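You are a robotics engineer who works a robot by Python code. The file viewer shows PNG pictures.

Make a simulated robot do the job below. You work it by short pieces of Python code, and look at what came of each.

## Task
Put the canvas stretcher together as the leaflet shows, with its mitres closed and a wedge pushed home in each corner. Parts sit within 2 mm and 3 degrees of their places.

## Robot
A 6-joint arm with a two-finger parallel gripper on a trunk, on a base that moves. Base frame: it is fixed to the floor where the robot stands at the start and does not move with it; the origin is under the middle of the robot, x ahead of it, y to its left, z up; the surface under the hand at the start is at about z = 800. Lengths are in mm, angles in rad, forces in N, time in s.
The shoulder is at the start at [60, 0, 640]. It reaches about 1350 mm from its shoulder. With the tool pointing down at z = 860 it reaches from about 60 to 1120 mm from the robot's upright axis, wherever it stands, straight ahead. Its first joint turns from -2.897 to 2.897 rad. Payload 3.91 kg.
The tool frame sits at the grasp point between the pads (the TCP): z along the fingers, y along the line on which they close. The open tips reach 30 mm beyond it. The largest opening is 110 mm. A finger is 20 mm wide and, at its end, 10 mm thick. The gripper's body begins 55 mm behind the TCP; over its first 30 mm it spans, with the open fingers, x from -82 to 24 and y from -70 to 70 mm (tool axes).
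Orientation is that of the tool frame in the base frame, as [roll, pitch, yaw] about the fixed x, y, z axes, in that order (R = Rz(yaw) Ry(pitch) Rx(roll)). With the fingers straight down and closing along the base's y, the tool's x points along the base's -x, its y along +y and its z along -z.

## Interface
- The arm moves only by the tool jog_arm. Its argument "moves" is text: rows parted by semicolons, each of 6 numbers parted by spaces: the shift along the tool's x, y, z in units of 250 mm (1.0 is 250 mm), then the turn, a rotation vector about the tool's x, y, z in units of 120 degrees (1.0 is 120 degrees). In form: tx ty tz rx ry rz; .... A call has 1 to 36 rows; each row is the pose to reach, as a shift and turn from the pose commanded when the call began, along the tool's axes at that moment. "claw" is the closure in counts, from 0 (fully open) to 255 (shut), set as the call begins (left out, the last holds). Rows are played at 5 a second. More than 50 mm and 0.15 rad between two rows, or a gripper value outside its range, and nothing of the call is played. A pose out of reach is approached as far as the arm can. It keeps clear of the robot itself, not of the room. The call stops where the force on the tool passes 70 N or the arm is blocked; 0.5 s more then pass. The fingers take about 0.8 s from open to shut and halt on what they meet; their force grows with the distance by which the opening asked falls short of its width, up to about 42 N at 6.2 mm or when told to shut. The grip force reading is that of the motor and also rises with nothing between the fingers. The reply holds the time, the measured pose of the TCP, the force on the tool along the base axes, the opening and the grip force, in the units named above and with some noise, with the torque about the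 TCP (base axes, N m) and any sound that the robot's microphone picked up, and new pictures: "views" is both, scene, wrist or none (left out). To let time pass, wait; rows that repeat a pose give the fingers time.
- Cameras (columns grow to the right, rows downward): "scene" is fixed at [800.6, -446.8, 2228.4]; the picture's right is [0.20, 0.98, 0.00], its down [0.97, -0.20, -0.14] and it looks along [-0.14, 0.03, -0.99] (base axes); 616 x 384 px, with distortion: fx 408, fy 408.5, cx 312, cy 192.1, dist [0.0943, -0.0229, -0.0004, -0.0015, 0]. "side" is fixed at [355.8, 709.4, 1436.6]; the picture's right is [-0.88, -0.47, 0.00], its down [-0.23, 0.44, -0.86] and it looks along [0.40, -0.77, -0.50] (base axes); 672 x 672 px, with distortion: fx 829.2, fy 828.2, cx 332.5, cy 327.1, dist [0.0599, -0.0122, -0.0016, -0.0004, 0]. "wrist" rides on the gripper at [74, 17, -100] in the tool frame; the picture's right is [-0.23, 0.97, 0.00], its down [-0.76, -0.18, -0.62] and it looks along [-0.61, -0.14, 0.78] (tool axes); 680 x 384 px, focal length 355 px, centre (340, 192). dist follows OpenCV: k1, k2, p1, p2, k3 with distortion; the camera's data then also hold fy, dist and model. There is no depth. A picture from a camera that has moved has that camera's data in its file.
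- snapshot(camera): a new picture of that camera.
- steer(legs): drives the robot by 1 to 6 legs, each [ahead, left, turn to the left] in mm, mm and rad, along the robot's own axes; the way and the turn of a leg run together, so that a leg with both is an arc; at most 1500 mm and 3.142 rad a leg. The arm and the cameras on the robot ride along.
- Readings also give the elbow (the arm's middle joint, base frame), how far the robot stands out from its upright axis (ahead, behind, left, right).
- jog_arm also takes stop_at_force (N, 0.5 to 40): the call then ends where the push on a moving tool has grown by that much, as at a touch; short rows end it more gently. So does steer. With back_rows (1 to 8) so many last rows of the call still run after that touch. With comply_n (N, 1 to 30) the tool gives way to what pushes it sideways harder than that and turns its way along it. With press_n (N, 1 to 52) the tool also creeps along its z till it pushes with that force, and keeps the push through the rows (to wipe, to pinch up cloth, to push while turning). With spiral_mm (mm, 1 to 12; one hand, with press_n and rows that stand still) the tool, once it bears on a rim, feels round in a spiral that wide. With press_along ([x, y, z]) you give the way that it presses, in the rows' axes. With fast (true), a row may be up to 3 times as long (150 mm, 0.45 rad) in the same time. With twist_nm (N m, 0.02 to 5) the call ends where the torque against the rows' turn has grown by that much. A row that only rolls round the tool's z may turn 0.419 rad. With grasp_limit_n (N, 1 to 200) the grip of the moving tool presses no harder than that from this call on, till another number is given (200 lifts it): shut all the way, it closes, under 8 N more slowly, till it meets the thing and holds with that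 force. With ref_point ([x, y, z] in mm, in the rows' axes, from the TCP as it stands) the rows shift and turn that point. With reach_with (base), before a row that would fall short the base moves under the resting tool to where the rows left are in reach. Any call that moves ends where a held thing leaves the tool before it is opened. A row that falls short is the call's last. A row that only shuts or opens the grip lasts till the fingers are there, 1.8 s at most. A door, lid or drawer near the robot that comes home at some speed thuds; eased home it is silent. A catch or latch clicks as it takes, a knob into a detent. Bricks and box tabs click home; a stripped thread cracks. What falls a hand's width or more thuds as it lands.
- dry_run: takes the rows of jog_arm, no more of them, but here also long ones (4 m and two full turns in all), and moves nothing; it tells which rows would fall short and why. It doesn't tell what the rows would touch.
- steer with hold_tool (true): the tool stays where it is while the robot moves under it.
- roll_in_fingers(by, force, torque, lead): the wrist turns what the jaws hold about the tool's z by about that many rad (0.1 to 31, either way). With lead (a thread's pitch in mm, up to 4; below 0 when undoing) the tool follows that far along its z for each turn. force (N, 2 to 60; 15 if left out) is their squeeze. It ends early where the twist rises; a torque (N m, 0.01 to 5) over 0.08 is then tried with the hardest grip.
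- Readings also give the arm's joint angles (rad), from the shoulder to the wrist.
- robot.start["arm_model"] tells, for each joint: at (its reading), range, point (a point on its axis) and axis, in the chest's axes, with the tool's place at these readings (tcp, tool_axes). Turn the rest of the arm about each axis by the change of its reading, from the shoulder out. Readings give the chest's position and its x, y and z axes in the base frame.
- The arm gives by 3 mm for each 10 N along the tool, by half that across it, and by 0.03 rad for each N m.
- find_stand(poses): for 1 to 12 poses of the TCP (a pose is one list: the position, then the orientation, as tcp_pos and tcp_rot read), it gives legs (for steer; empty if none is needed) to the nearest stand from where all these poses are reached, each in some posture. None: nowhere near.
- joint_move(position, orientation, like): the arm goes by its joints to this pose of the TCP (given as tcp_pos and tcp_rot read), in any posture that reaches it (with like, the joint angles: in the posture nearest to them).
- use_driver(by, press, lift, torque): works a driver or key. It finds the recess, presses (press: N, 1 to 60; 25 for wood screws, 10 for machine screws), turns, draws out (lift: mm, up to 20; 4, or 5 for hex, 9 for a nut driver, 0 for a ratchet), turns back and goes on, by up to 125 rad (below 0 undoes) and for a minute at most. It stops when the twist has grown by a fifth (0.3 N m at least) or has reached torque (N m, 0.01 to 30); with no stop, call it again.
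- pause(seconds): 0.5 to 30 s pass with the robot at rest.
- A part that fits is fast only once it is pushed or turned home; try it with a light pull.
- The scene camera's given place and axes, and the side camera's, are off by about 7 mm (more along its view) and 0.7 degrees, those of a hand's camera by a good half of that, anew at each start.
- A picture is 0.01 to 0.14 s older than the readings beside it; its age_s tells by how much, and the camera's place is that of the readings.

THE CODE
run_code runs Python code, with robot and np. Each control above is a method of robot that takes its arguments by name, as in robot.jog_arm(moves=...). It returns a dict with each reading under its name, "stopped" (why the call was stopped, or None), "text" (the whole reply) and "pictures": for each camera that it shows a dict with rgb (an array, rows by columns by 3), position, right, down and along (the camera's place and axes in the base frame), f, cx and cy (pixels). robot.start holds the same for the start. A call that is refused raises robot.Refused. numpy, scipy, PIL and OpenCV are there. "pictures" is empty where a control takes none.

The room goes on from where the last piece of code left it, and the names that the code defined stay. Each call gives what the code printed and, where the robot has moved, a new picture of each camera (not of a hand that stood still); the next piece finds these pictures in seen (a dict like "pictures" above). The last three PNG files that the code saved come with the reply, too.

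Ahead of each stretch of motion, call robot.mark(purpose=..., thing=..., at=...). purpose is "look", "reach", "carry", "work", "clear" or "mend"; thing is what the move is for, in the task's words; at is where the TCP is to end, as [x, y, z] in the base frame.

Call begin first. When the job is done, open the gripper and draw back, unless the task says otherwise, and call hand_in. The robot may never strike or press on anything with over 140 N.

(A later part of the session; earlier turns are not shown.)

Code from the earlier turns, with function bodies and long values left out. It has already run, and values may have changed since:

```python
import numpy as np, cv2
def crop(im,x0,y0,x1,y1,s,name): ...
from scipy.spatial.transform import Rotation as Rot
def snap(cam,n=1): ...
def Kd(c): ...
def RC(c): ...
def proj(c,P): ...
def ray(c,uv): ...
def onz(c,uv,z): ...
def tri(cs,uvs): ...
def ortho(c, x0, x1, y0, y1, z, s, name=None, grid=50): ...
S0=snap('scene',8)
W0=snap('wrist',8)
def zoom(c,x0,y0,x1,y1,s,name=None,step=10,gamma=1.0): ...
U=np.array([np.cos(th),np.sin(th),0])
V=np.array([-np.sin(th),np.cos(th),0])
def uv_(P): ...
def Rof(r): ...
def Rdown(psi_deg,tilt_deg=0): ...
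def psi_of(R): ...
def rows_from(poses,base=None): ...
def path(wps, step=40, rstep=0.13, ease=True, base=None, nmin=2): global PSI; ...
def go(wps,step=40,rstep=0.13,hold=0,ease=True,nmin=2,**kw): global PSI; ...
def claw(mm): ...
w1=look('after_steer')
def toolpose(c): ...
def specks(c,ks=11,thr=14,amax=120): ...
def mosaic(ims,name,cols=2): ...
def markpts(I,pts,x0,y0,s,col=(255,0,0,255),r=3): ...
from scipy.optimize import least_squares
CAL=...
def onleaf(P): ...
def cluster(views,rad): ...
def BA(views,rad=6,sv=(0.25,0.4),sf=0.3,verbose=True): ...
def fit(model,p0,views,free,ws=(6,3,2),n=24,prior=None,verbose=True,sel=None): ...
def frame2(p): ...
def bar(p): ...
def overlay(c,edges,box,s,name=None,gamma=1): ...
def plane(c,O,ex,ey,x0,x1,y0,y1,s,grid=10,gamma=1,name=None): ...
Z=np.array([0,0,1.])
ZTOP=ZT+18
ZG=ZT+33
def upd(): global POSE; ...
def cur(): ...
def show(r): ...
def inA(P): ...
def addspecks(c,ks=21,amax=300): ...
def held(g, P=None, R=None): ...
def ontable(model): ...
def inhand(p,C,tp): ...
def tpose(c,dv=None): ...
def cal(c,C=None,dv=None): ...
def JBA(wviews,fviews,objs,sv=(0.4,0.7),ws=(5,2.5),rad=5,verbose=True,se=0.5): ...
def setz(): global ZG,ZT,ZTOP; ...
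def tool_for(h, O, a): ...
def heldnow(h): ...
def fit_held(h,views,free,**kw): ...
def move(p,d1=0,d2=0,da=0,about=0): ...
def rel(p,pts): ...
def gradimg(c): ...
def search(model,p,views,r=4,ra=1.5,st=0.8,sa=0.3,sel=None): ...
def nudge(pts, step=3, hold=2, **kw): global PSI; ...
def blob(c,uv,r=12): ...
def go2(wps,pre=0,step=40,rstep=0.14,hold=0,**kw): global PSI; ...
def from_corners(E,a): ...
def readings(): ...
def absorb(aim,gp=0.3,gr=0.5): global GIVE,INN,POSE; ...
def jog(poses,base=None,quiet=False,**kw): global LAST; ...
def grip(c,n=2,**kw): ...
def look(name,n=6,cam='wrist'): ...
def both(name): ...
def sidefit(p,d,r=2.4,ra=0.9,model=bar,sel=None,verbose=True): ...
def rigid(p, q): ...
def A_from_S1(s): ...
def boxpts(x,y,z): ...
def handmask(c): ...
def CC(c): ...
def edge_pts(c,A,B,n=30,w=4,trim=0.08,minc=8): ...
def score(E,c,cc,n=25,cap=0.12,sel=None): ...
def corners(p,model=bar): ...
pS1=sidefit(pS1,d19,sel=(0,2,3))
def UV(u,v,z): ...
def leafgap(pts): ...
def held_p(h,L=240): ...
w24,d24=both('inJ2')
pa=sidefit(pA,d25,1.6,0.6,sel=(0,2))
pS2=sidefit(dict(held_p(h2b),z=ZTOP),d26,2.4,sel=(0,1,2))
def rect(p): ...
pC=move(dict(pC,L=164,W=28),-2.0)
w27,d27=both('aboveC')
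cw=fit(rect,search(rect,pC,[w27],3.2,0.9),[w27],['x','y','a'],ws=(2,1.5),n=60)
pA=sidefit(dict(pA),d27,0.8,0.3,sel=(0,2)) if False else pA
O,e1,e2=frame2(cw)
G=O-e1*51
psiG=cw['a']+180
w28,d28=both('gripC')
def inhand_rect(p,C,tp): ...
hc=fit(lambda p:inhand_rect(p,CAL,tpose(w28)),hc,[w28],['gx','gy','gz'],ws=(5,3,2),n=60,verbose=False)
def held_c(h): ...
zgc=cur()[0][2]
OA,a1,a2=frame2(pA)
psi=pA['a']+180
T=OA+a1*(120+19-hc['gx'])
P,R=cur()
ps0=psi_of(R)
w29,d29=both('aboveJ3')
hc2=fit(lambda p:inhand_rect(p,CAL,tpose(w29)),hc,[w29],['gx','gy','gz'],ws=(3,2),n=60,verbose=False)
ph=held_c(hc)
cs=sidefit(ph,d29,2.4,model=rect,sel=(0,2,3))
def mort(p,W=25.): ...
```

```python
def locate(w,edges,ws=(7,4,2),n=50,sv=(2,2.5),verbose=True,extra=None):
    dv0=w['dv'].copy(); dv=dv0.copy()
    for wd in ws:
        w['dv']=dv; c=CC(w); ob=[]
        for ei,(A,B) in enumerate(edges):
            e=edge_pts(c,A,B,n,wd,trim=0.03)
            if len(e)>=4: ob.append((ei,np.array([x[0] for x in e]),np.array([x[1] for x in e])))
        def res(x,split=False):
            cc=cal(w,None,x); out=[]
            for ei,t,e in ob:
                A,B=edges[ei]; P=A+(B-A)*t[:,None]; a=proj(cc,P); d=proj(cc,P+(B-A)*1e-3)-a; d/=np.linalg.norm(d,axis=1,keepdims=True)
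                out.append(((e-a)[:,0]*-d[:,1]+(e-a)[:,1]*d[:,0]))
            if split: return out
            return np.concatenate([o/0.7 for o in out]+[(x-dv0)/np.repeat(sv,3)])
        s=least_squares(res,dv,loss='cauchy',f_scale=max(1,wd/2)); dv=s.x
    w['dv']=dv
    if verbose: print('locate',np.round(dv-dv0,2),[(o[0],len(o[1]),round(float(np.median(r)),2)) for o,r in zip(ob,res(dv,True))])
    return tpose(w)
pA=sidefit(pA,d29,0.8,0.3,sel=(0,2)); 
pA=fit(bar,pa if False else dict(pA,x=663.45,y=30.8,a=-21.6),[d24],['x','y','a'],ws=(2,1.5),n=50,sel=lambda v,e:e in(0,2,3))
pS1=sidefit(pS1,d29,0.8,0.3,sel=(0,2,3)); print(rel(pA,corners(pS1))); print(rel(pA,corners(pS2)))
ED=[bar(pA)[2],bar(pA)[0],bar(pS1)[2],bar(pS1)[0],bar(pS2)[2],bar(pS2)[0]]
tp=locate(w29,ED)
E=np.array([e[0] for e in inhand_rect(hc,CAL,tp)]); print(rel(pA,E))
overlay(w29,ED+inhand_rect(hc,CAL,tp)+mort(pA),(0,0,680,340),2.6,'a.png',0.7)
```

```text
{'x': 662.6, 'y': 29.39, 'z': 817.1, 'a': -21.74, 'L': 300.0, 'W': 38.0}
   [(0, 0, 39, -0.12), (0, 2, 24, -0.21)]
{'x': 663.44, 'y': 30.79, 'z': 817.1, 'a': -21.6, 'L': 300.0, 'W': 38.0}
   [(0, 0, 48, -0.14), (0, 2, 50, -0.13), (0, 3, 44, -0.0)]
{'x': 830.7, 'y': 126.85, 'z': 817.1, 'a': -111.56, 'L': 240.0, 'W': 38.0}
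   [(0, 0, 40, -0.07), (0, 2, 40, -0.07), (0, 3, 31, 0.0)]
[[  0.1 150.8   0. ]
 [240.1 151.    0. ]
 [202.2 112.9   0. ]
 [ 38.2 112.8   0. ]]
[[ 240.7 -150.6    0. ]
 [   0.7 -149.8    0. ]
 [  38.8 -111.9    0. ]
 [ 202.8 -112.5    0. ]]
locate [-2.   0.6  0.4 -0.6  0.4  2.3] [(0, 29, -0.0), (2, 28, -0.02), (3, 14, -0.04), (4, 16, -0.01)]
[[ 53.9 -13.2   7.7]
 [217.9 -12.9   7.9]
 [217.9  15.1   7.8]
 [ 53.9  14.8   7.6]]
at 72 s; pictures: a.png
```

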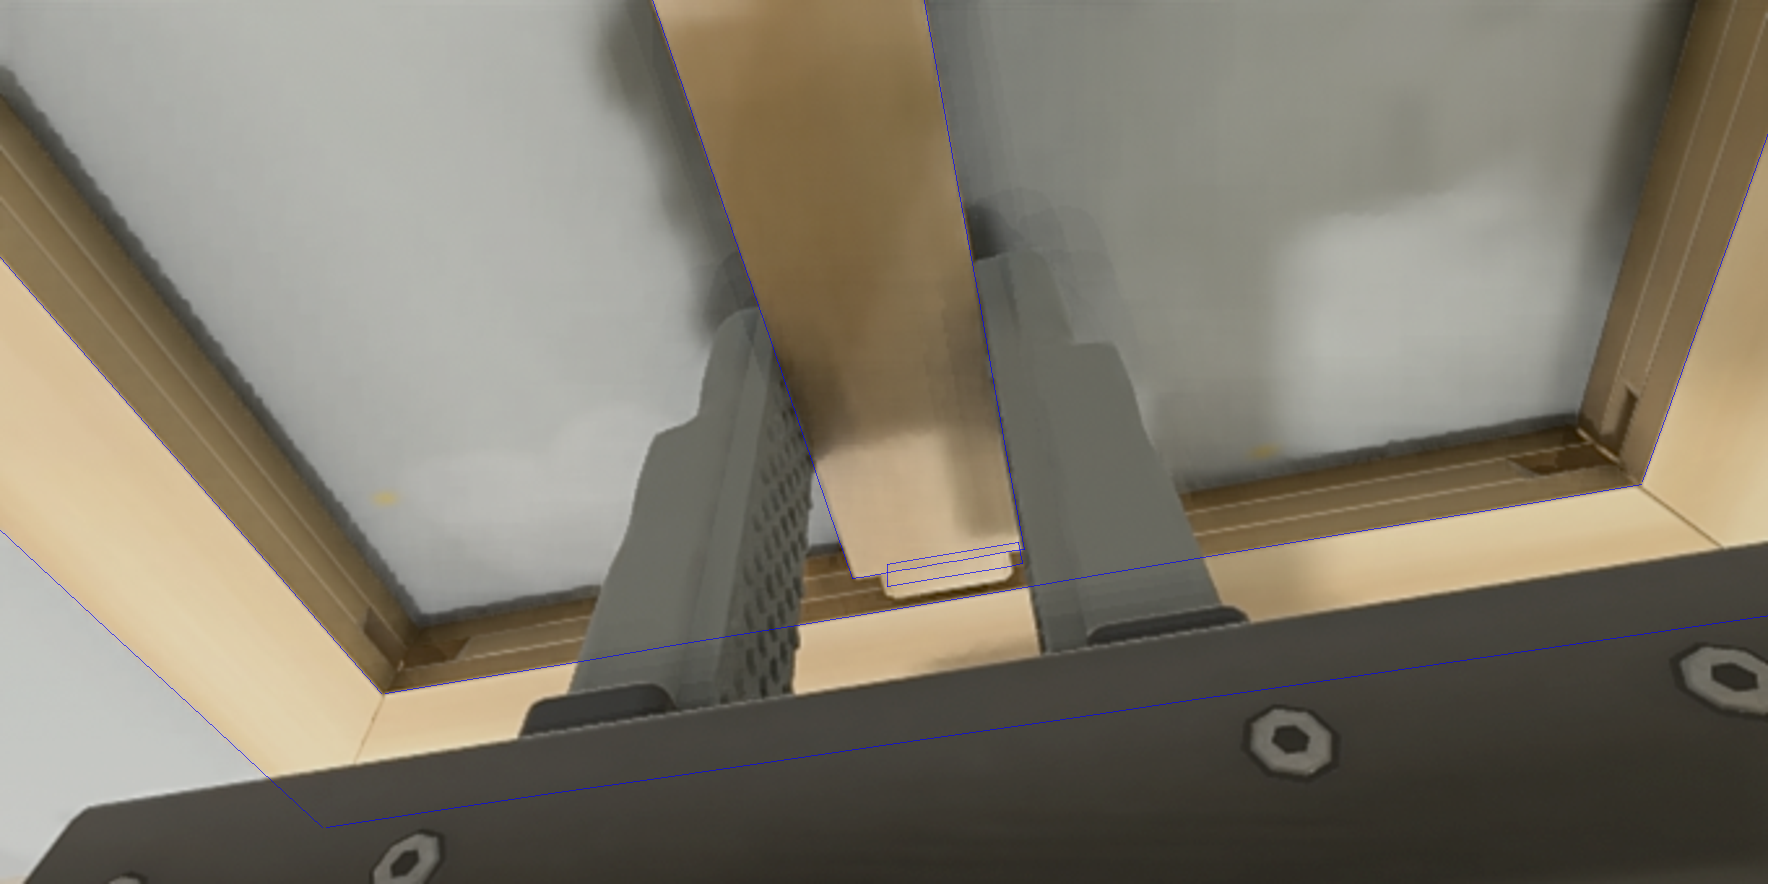

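```python
OA,a1,a2=frame2(pA)
nudge([(-a1*0.7-a2*0.4-Z*5.5,-0.1),(-a1*2.2-a2*0.4-Z*7.9,-0.1)],step=3,hold=3)
w30,d30=both('mouthJ3')
tp=locate(w30,ED)
E=np.array([e[0] for e in inhand_rect(hc,CAL,tp)]); print(rel(pA,E))
overlay(w30,ED+inhand_rect(hc,CAL,tp)+mort(pA),(250,170,450,280),7,'a.png',0.7)
```

```text
t 73.0 P [743.8  -0.9 832.6] uv [699.3 253.5] psi 158.33 z-axis [0.0026, -0.0011] F [0.4, -0.7, 1.3] T [-0.03, -0.04, 0.0] op 26.7 gf 41.7 stop None
   > mean force: [0.02, -0.03, 0.78]
   reading-aim [-1.3 -0.8  1.2]
locate [-1.5 -1.1 -0.2  0.3  0.3  2.8] [(0, 29, 0.0), (2, 24, -0.02), (3, 10, -0.03), (4, 12, 0.03)]
[[ 52.5 -15.3  -0.5]
 [216.5 -15.1  -0.1]
 [216.4  12.9  -0.1]
 [ 52.4  12.7  -0.5]]
at 73 s; pictures: scene, wrist, side, a.png
```

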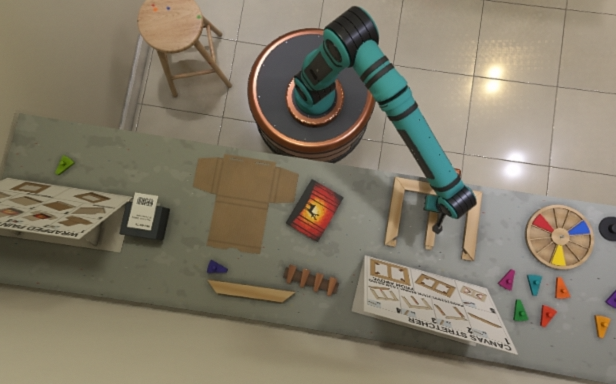

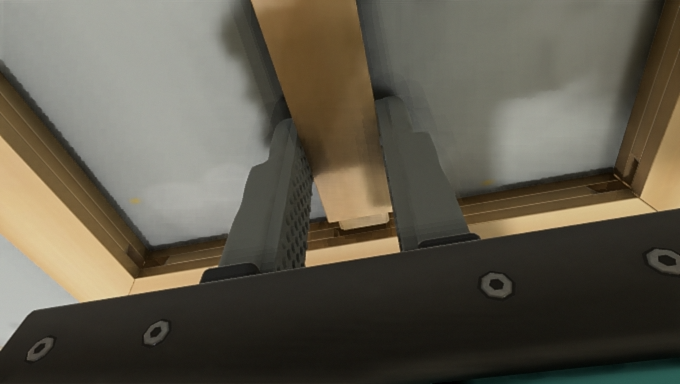

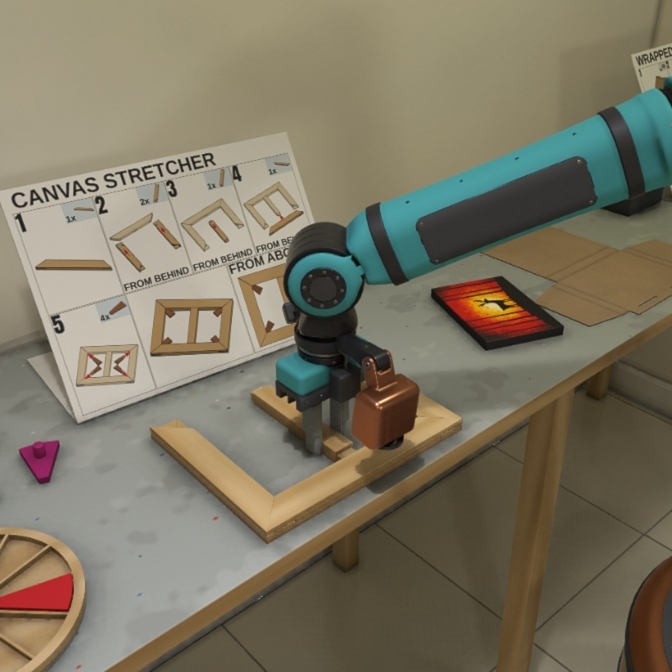

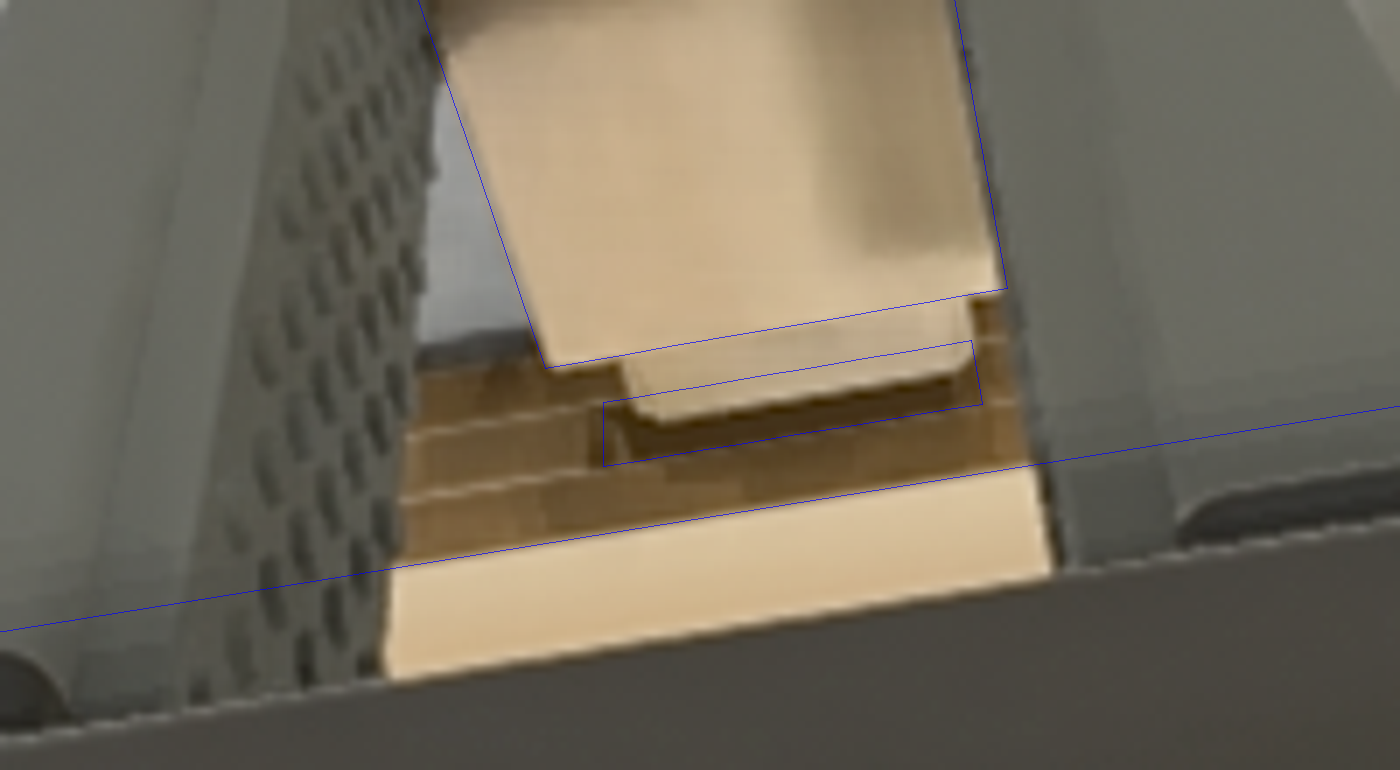

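```python
robot.mark(purpose='work',thing='crossbar',at=(cur()[0]-a1*14.5).tolist())
nudge([(-a1*0.8+a2*1.7,-0.05),(-a1*1.6+a2*1.8,-0.05),(-a1*11+a2*1.8,-0.05)],step=2.5,hold=2,stop_at_force=5)
w31,d31=both('inJ3')
tp=locate(w31,ED)
E=np.array([e[0] for e in inhand_rect(hc,CAL,tp)]); print(rel(pA,E))
pa=fit(bar,pA,[d31],['x','y','a'],ws=(2,1.5),n=50,sel=lambda v,e:e in(0,2),prior={'y':(pA['y'],0.1)})
overlay(w31,ED+inhand_rect(hc,CAL,tp)+mort(pA),(100,130,680,300),3,'a.png',0.7)
```

```text
t 74.8 P [734.4   4.4 832.1] uv [688.6 255.3] psi 158.11 z-axis [0.0032, -0.0008] F [1.8, -0.6, 4.4] T [0.02, -0.05, -0.02] op 26.7 gf 41.9 stop None
   > mean force: [1.79, -1.0, 4.37]
   reading-aim [ 0.4 -1.3 -1.7]
locate [-1.  -0.9 -1.1 -1.   0.8 -1.2] [(0, 31, 0.01), (2, 22, 0.0), (3, 10, -0.01), (4, 6, 0.0)]
[[ 42.3 -13.2  -0.6]
 [206.3 -14.2  -0.1]
 [206.5  13.8  -0.1]
 [ 42.5  14.8  -0.6]]
{'x': 663.29, 'y': 30.79, 'z': 817.1, 'a': -21.68, 'L': 300.0, 'W': 38.0}
   [(0, 0, 33, -0.16), (0, 2, 29, -0.19)]
at 75 s; pictures: scene, wrist, side, a.png
```

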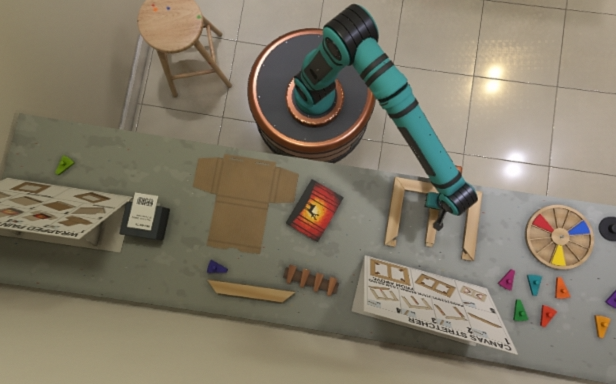

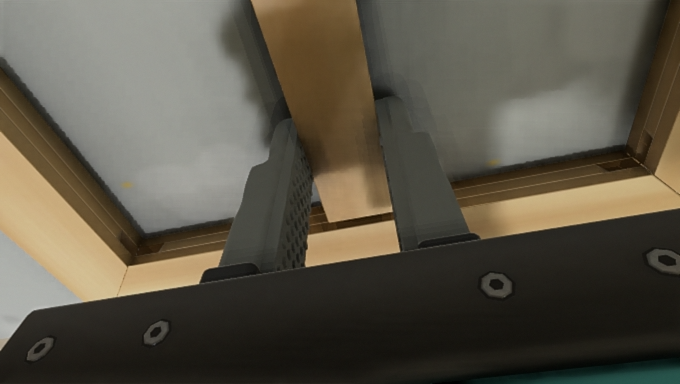

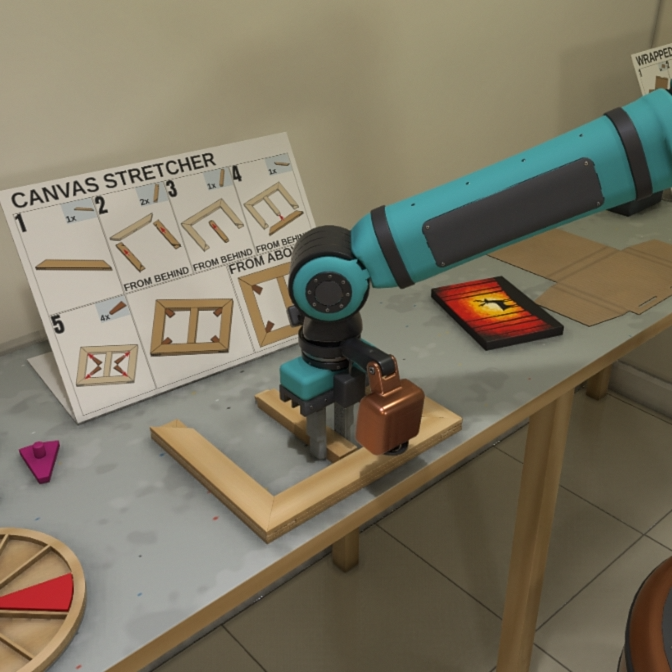

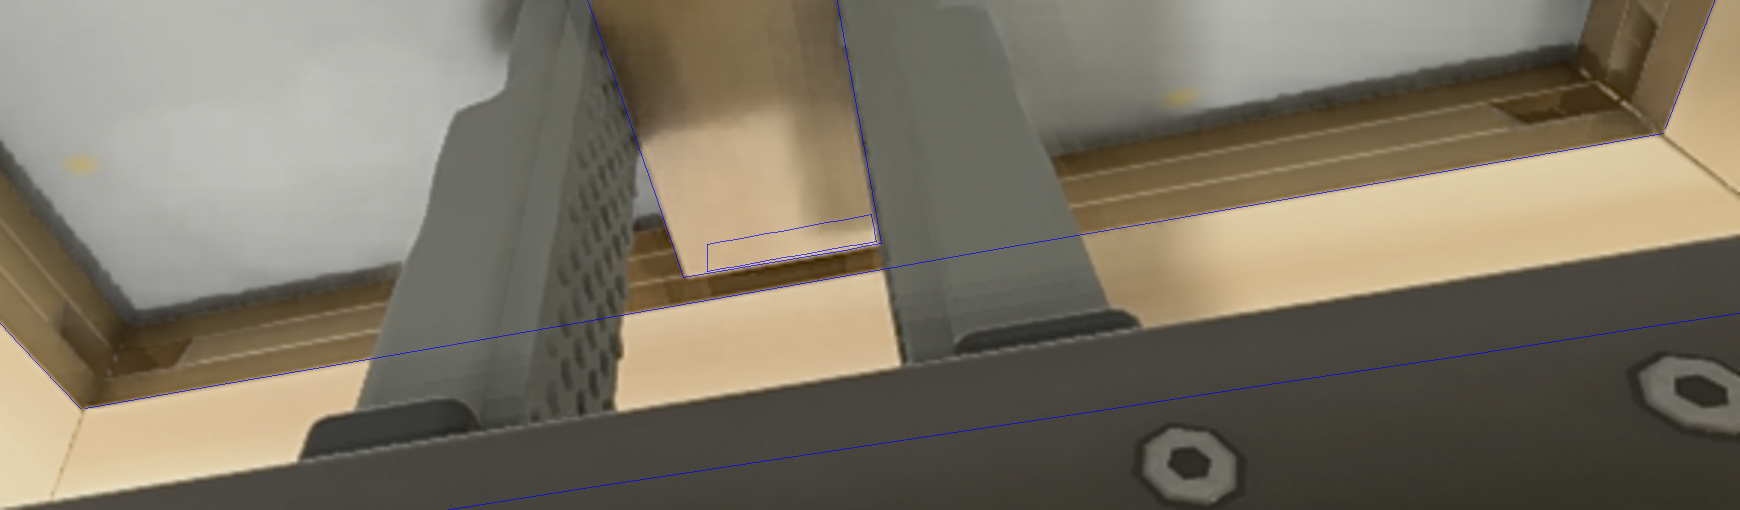

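```python
nudge([(-a1*4.6-a2*0.1+Z*0.7,0.3)],step=2,hold=2,stop_at_force=6)
w32,d32=both('homeJ3')
tp=locate(w32,ED)
E=np.array([e[0] for e in inhand_rect(hc,CAL,tp)]); print(rel(pA,E))
pa=fit(bar,pA,[d32],['x','y','a'],ws=(2,1.5),n=50,sel=lambda v,e:e in(0,2),prior={'y':(pA['y'],0.1)})
zoom(w32,100,130,680,300,3,'a.png',0,0.7)
```

```text
t 76.0 P [730.    5.8 832.5] uv [684.  255.1] psi 158.41 z-axis [0.003, -0.0009] F [0.9, -0.6, 1.2] T [0.01, -0.06, -0.04] op 26.7 gf 41.2 stop None
   > mean force: [1.37, 0.14, 2.16]
   reading-aim [-0.3 -0.7 -1.2]
locate [-0.6 -0.4 -0.7 -1.9  0.3 -0.9] [(0, 32, 0.0), (2, 20, -0.01), (3, 10, -0.02), (4, 5, 0.02)]
[[ 37.9 -13.1  -0.5]
 [201.9 -13.2   0.1]
 [201.9  14.8   0. ]
 [ 37.9  14.9  -0.5]]
{'x': 662.34, 'y': 30.79, 'z': 817.1, 'a': -21.54, 'L': 300.0, 'W': 38.0}
   [(0, 0, 32, -0.11), (0, 2, 25, -0.17)]
at 76 s; pictures: scene, wrist, side, a.png
```

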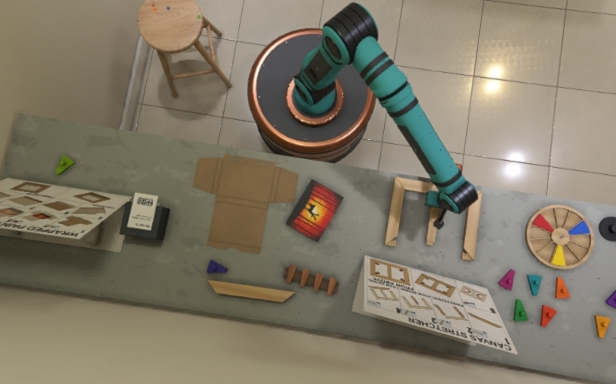

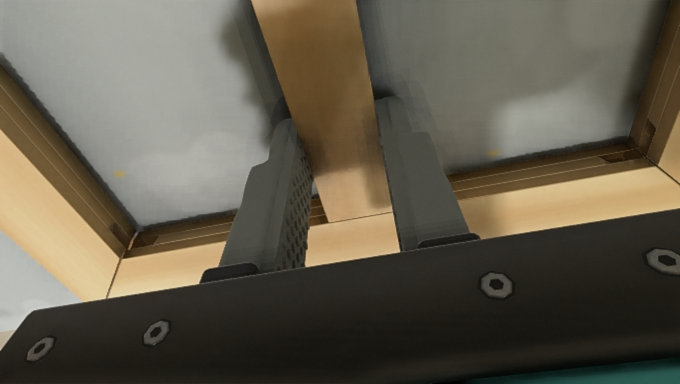

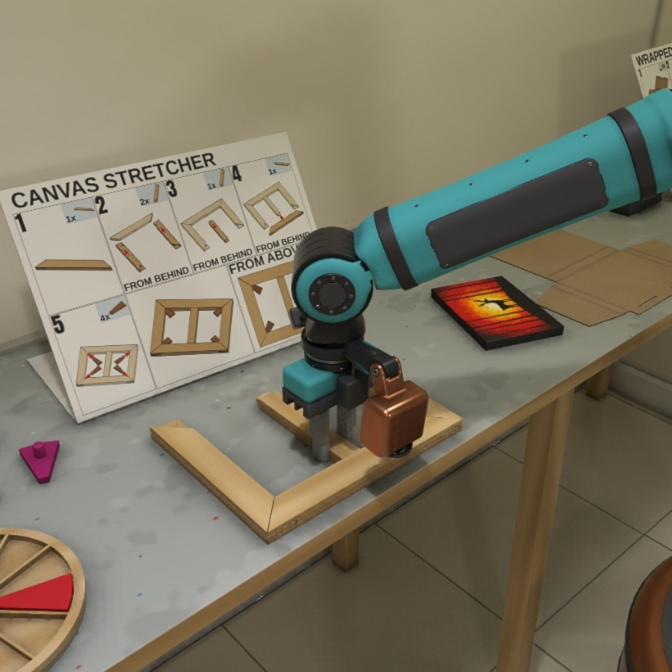

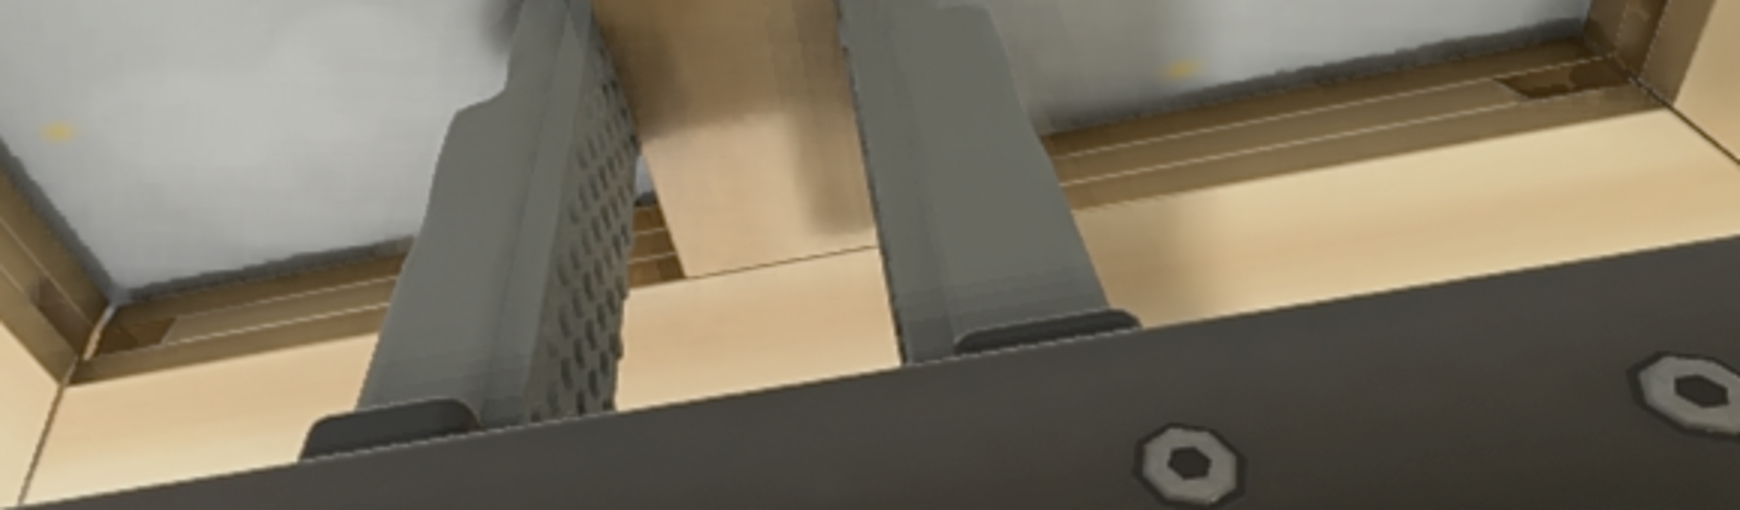

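```python
pB=dict(x=875,y=-673,z=ZTOP,a=-20,L=300,W=38)
pB=fit(bar,search(bar,pB,[S0],8,1.5,1.6,0.5),[S0],['x','y','a'],ws=(2,1.5))
pB=fit(bar,pB,[W0,w1],['x','y','a'],ws=(3,2),n=50)
O,e1,e2=frame2(pB); G=O+e1*19+e2*35; G[2]=ZG+1; psiG=pB['a']+90; print(G,uv_(G))
c=CC(w32); P,R=tpose(w32)
print(proj(c,np.array([P+R@[x,y,16] for x in (21,49) for y in (-19,-35,-60)])))
P,R=cur(); ps0=psi_of(R)
wps=[(P+Z*30,ps0),(UV(730,20,ZG+80),135),(UV(930,-230,ZG+100),90),(G+Z*60,psiG)]
ps,_=path(wps,44)
def handpts(Pp,Rp):
    B=np.r_[boxpts((-135,-72),(-38,38),(-165,-45)),boxpts((-26,26),(-62,62),(-115,-50)),boxpts((-10,10),(-45,45),(30,)),boxpts((-48,48),(-48,48),(-250,-160)),boxpts((62,100),(0,38),(-125,-85))]
    return Pp+B@Rp.T
print([int(leafgap(handpts(*p))) for p in ps])
robot.mark(purpose='reach',thing='second long bar',at=G.tolist())
go2(wps,pre=1,step=44,claw=claw(58))
w33,d33=both('aboveB')
bw=fit(bar,search(bar,pB,[w33],3.2,0.9),[w33],['x','y','a','z'],ws=(2,1.5),n=80)
```

```text
{'x': 874.95, 'y': -670.02, 'z': 817.1, 'a': -19.6, 'L': 300.0, 'W': 38.0}
   [(0, 0, 24, -0.04), (0, 1, 24, 0.02), (0, 2, 24, -0.08), (0, 3, 23, 0.03)]
{'x': 875.22, 'y': -670.65, 'z': 817.1, 'a': -19.58, 'L': 300.0, 'W': 38.0}
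   [(0, 0, 28, -0.17), (0, 1, 50, -0.01), (0, 2, 16, -0.1), (0, 3, 48, 0.05), (1, 0, 28, -0.01), (1, 1, 49, -0.03), (1, 2, 16, -0.14), (1, 3, 48, -0.07)]
[ 904.8 -644.   832.7] [1070.6 -295.7  832.7]
[[273.4 108.6]
 [228.5 118.5]
 [161.5 133.4]
 [240.1  19.4]
 [188.5  32.9]
 [112.   52.9]]
[216, 228, 225, 218, 210, 200, 189, 172, 146, 117, 109, 116, 123, 105, 120, 135, 154, 170, 178]
t 81.5 P [ 902.8 -644.8  893. ] uv [1068.9 -297.1] psi 70.45 z-axis [0.0028, 0.0007] F [0.4, -0.3, -0.5] T [0.02, 0.01, 0.01] op 57.8 gf 0.1 stop None
   reading-aim [-3.4 -1.2  0.5]
{'x': 875.88, 'y': -670.97, 'z': 817.6, 'a': -19.5, 'L': 300.0, 'W': 38.0}
   [(0, 0, 40, 0.01), (0, 1, 80, 0.01), (0, 2, 44, 0.0)]
at 82 s; pictures: scene, wrist, side
```

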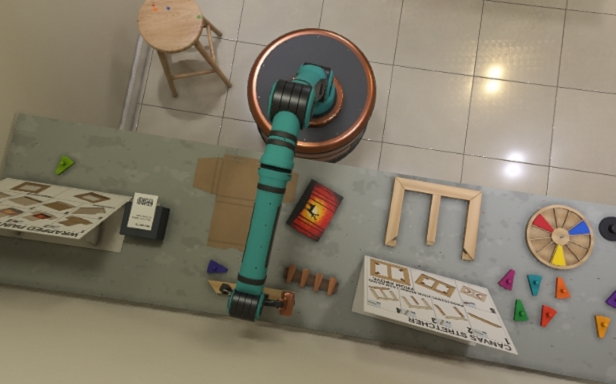

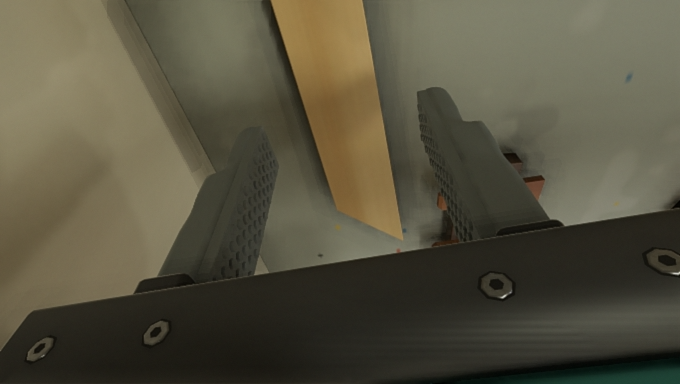

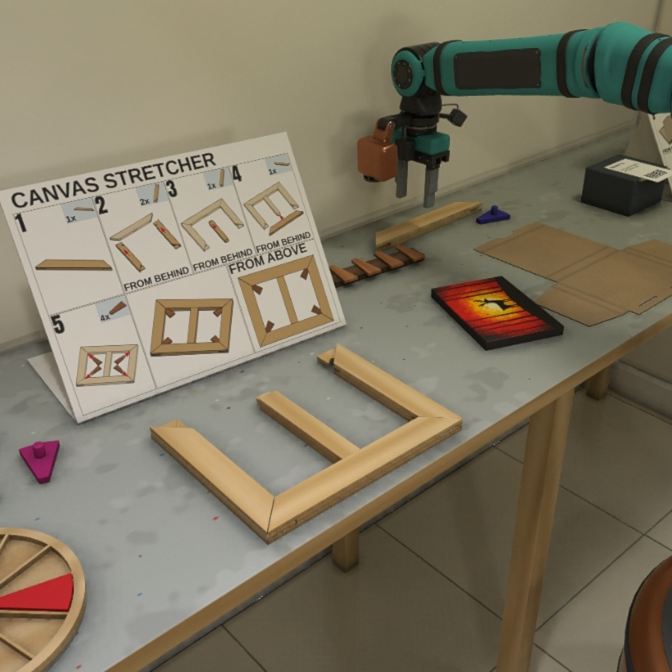

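```python
O,e1,e2=frame2(bw); G=O+e1*19+e2*35; G[2]=ZG+1; psiG=bw['a']+90
go([(G+Z*25,psiG),(G,psiG)],step=22)
grip(255,3)
w34,d34=both('gripB')
hb=dict(gx=35,gy=19,gz=15.6,rx=0,ry=0,rz=0,e1=np.array([0,-1.,0]),e2=np.array([-1.,0,0]),L=300,W=38)
hb=fit_held(hb,[w34],['gy','gz'],ws=(4,2),n=80)
P,R=cur(); hb['gx']=(R.T@(frame2(bw)[0]-P))[0]; print(hb['gx'])
zgb=P[2]
# the frame as it lies
pA=fit(bar,dict(pA,x=662.5,y=31.1),[d33],['x','y','a'],ws=(2,1.5),n=50,sel=lambda v,e:e in(0,2),prior={'y':(31.1,0.05)})
pS1=sidefit(pS1,d33,0.8,0.3,sel=(0,2,3)); pS2=sidefit(pS2,d33,1.6,0.3,sel=(0,1,2))
OA,a1,a2=frame2(pA); O=OA+a1*120+a2*0.5
pC=fit(rect,dict(x=O[0],y=O[1],z=ZTOP,a=pA['a'],L=164,W=28),[d33],['x','y','a'],ws=(2,1.5),n=50,sel=lambda v,e:e in(0,2),prior={'x':(O[0],0.05)})
for p,m in ((pS1,bar),(pS2,bar),(pC,rect)): print(rel(pA,corners(p,m))[:,:2].round(1).tolist())
```

```text
t 82.9 P [ 907.  -643.7  834.4] uv [1072.4 -294.6] psi 70.49 z-axis [-0.0023, 0.0017] F [0.1, 0.4, 0.4] T [-0.01, -0.01, 0.04] op 57.8 gf 0.1 stop None
   reading-aim [2.5 1.1 2.9]
t 83.8 P [ 907.2 -643.7  834.4] uv [1072.7 -294.6] psi 70.41 z-axis [-0.0014, 0.002] F [0.0, -1.1, 1.5] T [0.0, 0.04, -0.06] op 37.3 gf 41.7 stop None
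   > mean force: [-0.04, 0.08, 0.62]
   reading-aim [ 0.8 -0.1 -0.3]
{'gx': 35.0, 'gy': 19.2265, 'gz': 16.197, 'ry': 0.0, 'rz': 0.0}
36.239926648030256
{'x': 662.47, 'y': 31.1, 'z': 817.1, 'a': -21.47, 'L': 300.0, 'W': 38.0}
   [(0, 0, 50, -0.12), (0, 2, 47, -0.14)]
{'x': 830.67, 'y': 126.88, 'z': 817.1, 'a': -111.58, 'L': 240.0, 'W': 38.0}
   [(0, 0, 40, -0.06), (0, 2, 40, -0.07), (0, 3, 35, 0.0)]
{'x': 720.43, 'y': -153.42, 'z': 817.1, 'a': 68.11, 'L': 240.0, 'W': 38.0}
   [(0, 0, 40, -0.1), (0, 1, 23, 0.05), (0, 2, 40, -0.08)]
{'x': 774.32, 'y': -12.32, 'z': 817.1, 'a': -21.3, 'L': 164.0, 'W': 28.0}
   [(0, 0, 50, 0.02), (0, 2, 50, 0.03)]
[[1.5, 150.9], [241.5, 150.5], [203.4, 112.5], [39.4, 112.8]]
[[241.5, -151.4], [1.5, -149.6], [39.8, -111.9], [203.8, -113.1]]
[[38.0, -13.7], [202.0, -13.2], [201.9, 14.8], [37.9, 14.3]]
at 84 s; pictures: scene, wrist, side
```

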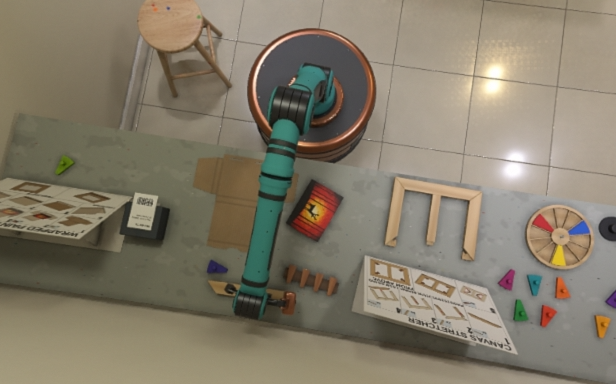

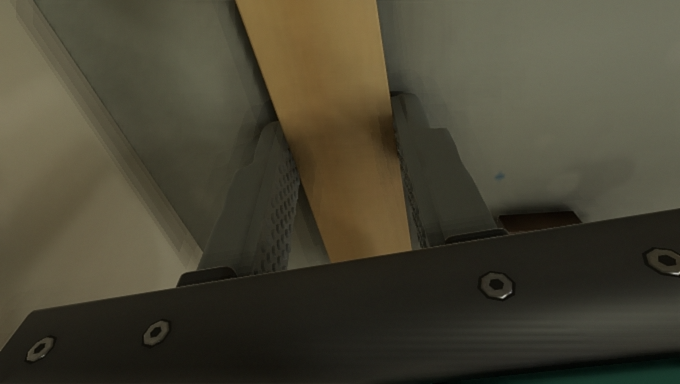

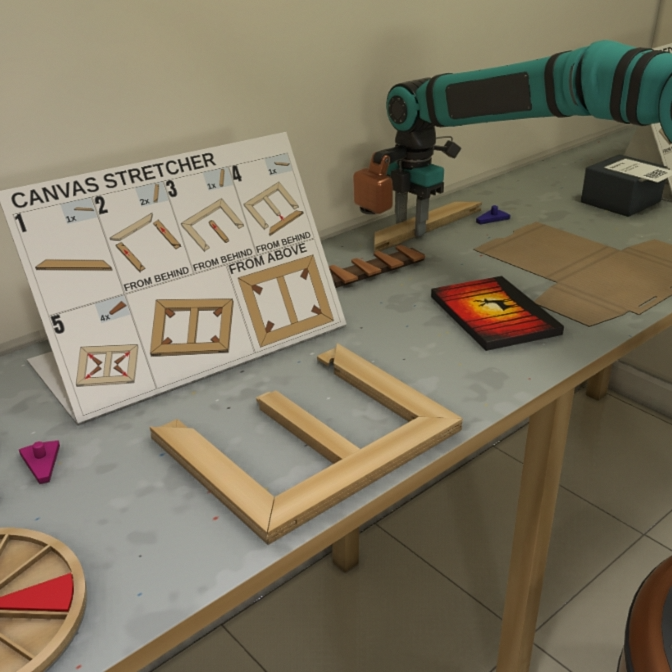

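```python
PSI=-100.
T,psi=tool_for(hb,OA+a2*0.3+a1*(241.5+38+6),pA['a']+180); T[2]=zgb
P,R=cur(); ps0=PSI=psi_of(R); print(T,uv_(T),psi)
wps=[(P+Z*34-U*5,ps0),(UV(925,-275,zgb+70),30),(UV(770,-130,zgb+75),-35),(UV(790,90,zgb+65),-90),(T+Z*36-U*14-V*8,psi+1),(T+Z*8,psi)]
ps,_=path(wps,44,0.14)
for Pp,Rp in ps:
    c=np.array([Pp+Rp@[x,y,z] for x in np.linspace(hb['gx']-150,hb['gx']+150,13) for y in(-19,19) for z in (16,34)])
    print('%d/%d/%d'%(leafgap(c),leafgap(handpts(Pp,Rp)),1160-(np.r_[c,handpts(Pp,Rp)]@U).max()),end=' ')
print(len(ps),robot.dry_run(moves=rows_from(ps))['text'])
```

```text
[897.1 -99.8 834.4] [877.1 213.1 834.4] -111.46715993949613
211/179/27 208/174/52 205/169/80 203/166/92 203/165/102 204/164/113 202/163/124 200/161/138 197/159/154 194/158/173 190/156/194 186/150/215 175/150/233 156/138/244 142/130/252 125/133/259 112/132/265 105/118/271 93/102/276 80/98/281 85/103/285 87/104/288 80/84/277 66/59/255 37/22/228 19/3/220 26 would fall short: row 25, 26 (row 25: joint 6 at its end (1 is at the shoulder); short by 8.0 mm and 1.065 rad; another posture of the arm reaches the last pose; with reach_with the robot looks for a place from which the rows are in reach)
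at 84 s; pictures: scene, wrist, side
```

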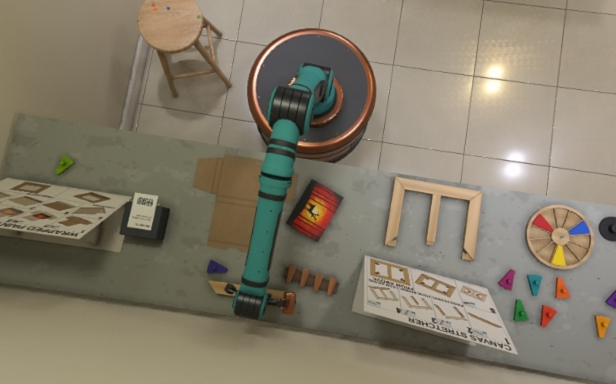

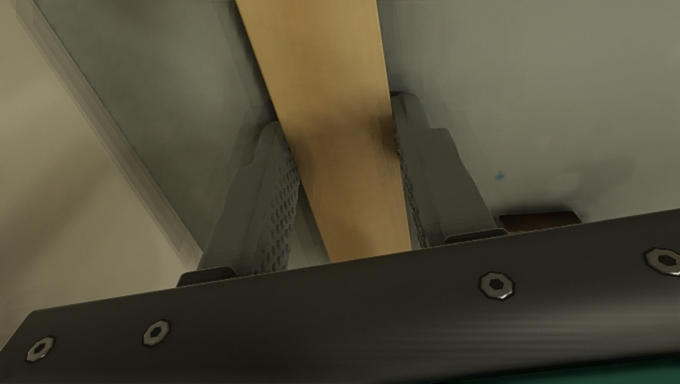

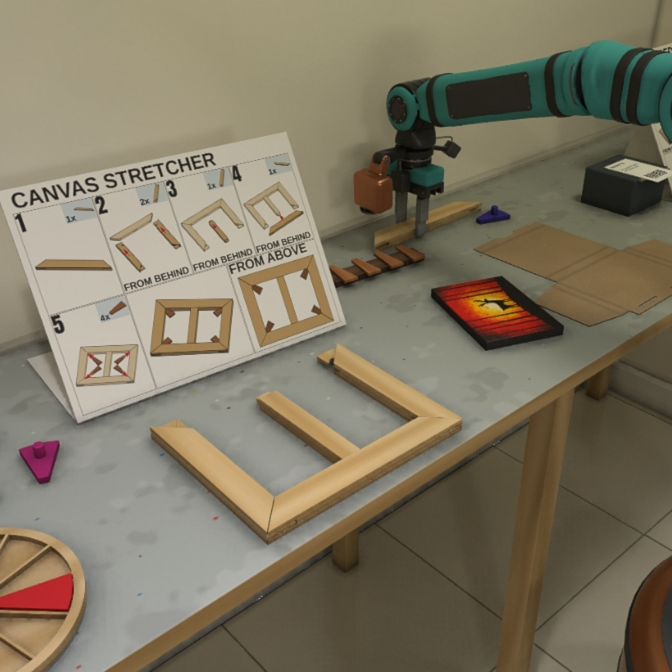

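```python
def rows_from(poses,base=None):
    P0,R0=base or cur(); out=[]; prev=np.zeros(3)
    for P,R in poses:
        t=R0.T@(np.asarray(P,float)-P0)/250; rv=Rot.from_matrix(R0.T@R).as_rotvec(); n=np.linalg.norm(rv)
        if n>1:
            alt=rv*(1-2*np.pi/n)
            if np.linalg.norm(alt-prev)<np.linalg.norm(rv-prev): rv=alt
        prev=rv; out.append(' '.join('%.5f'%x for x in np.r_[t,rv/np.radians(120)]))
    return '; '.join(out)
txt=robot.dry_run(moves=rows_from(ps))['text']; print(txt)
if 'every row' in txt:
    robot.mark(purpose='carry',thing='second long bar',at=(T-a1*45).tolist())
    go2(wps,step=44,hold=2)
    w35,d35=both('aboveJ4')
    ph=held_p(hb,300); print(rel(pA,corners(ph)))
    bs=sidefit(ph,d35,3.2); print(rel(pA,corners(bs)))
    mosaic([overlay(d35,bar(bs)+bar(pS1)+bar(pS2)+rect(pC),(100,290,400,480),5,None,0.8),overlay(w35,bar(ph)+rect(pC)+bar(pS2),(0,0,500,300),3,None,0.8)],'a.png',1)
```

```text
every row is in reach
t 90.5 P [897.2 -99.5 838.8] uv [877.1 213.3] psi -111.53 z-axis [0.0002, -0.004] F [0.5, 0.1, -0.6] T [-0.03, -0.01, 0.0] op 37.3 gf 41.0 stop None
   > mean force: [0.25, 0.08, -0.91]
   reading-aim [ 0.1  0.5 -6. ]
[[ 285.7  150.5    5.3]
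 [ 285.4 -149.5    5.3]
 [ 247.4 -111.5    5.3]
 [ 247.6  112.5    5.3]]
{'x': 925.04, 'y': -69.5, 'z': 822.45, 'a': -201.8, 'L': 300.0, 'W': 38.0}
   [(0, 0, 28, -0.05), (0, 1, 40, 0.06), (0, 2, 32, -0.1), (0, 3, 39, 0.06)]
[[ 282.   152.5    5.3]
 [ 280.3 -147.5    5.3]
 [ 242.5 -109.3    5.3]
 [ 243.8  114.7    5.3]]
at 91 s; pictures: scene, wrist, side, a.png
```

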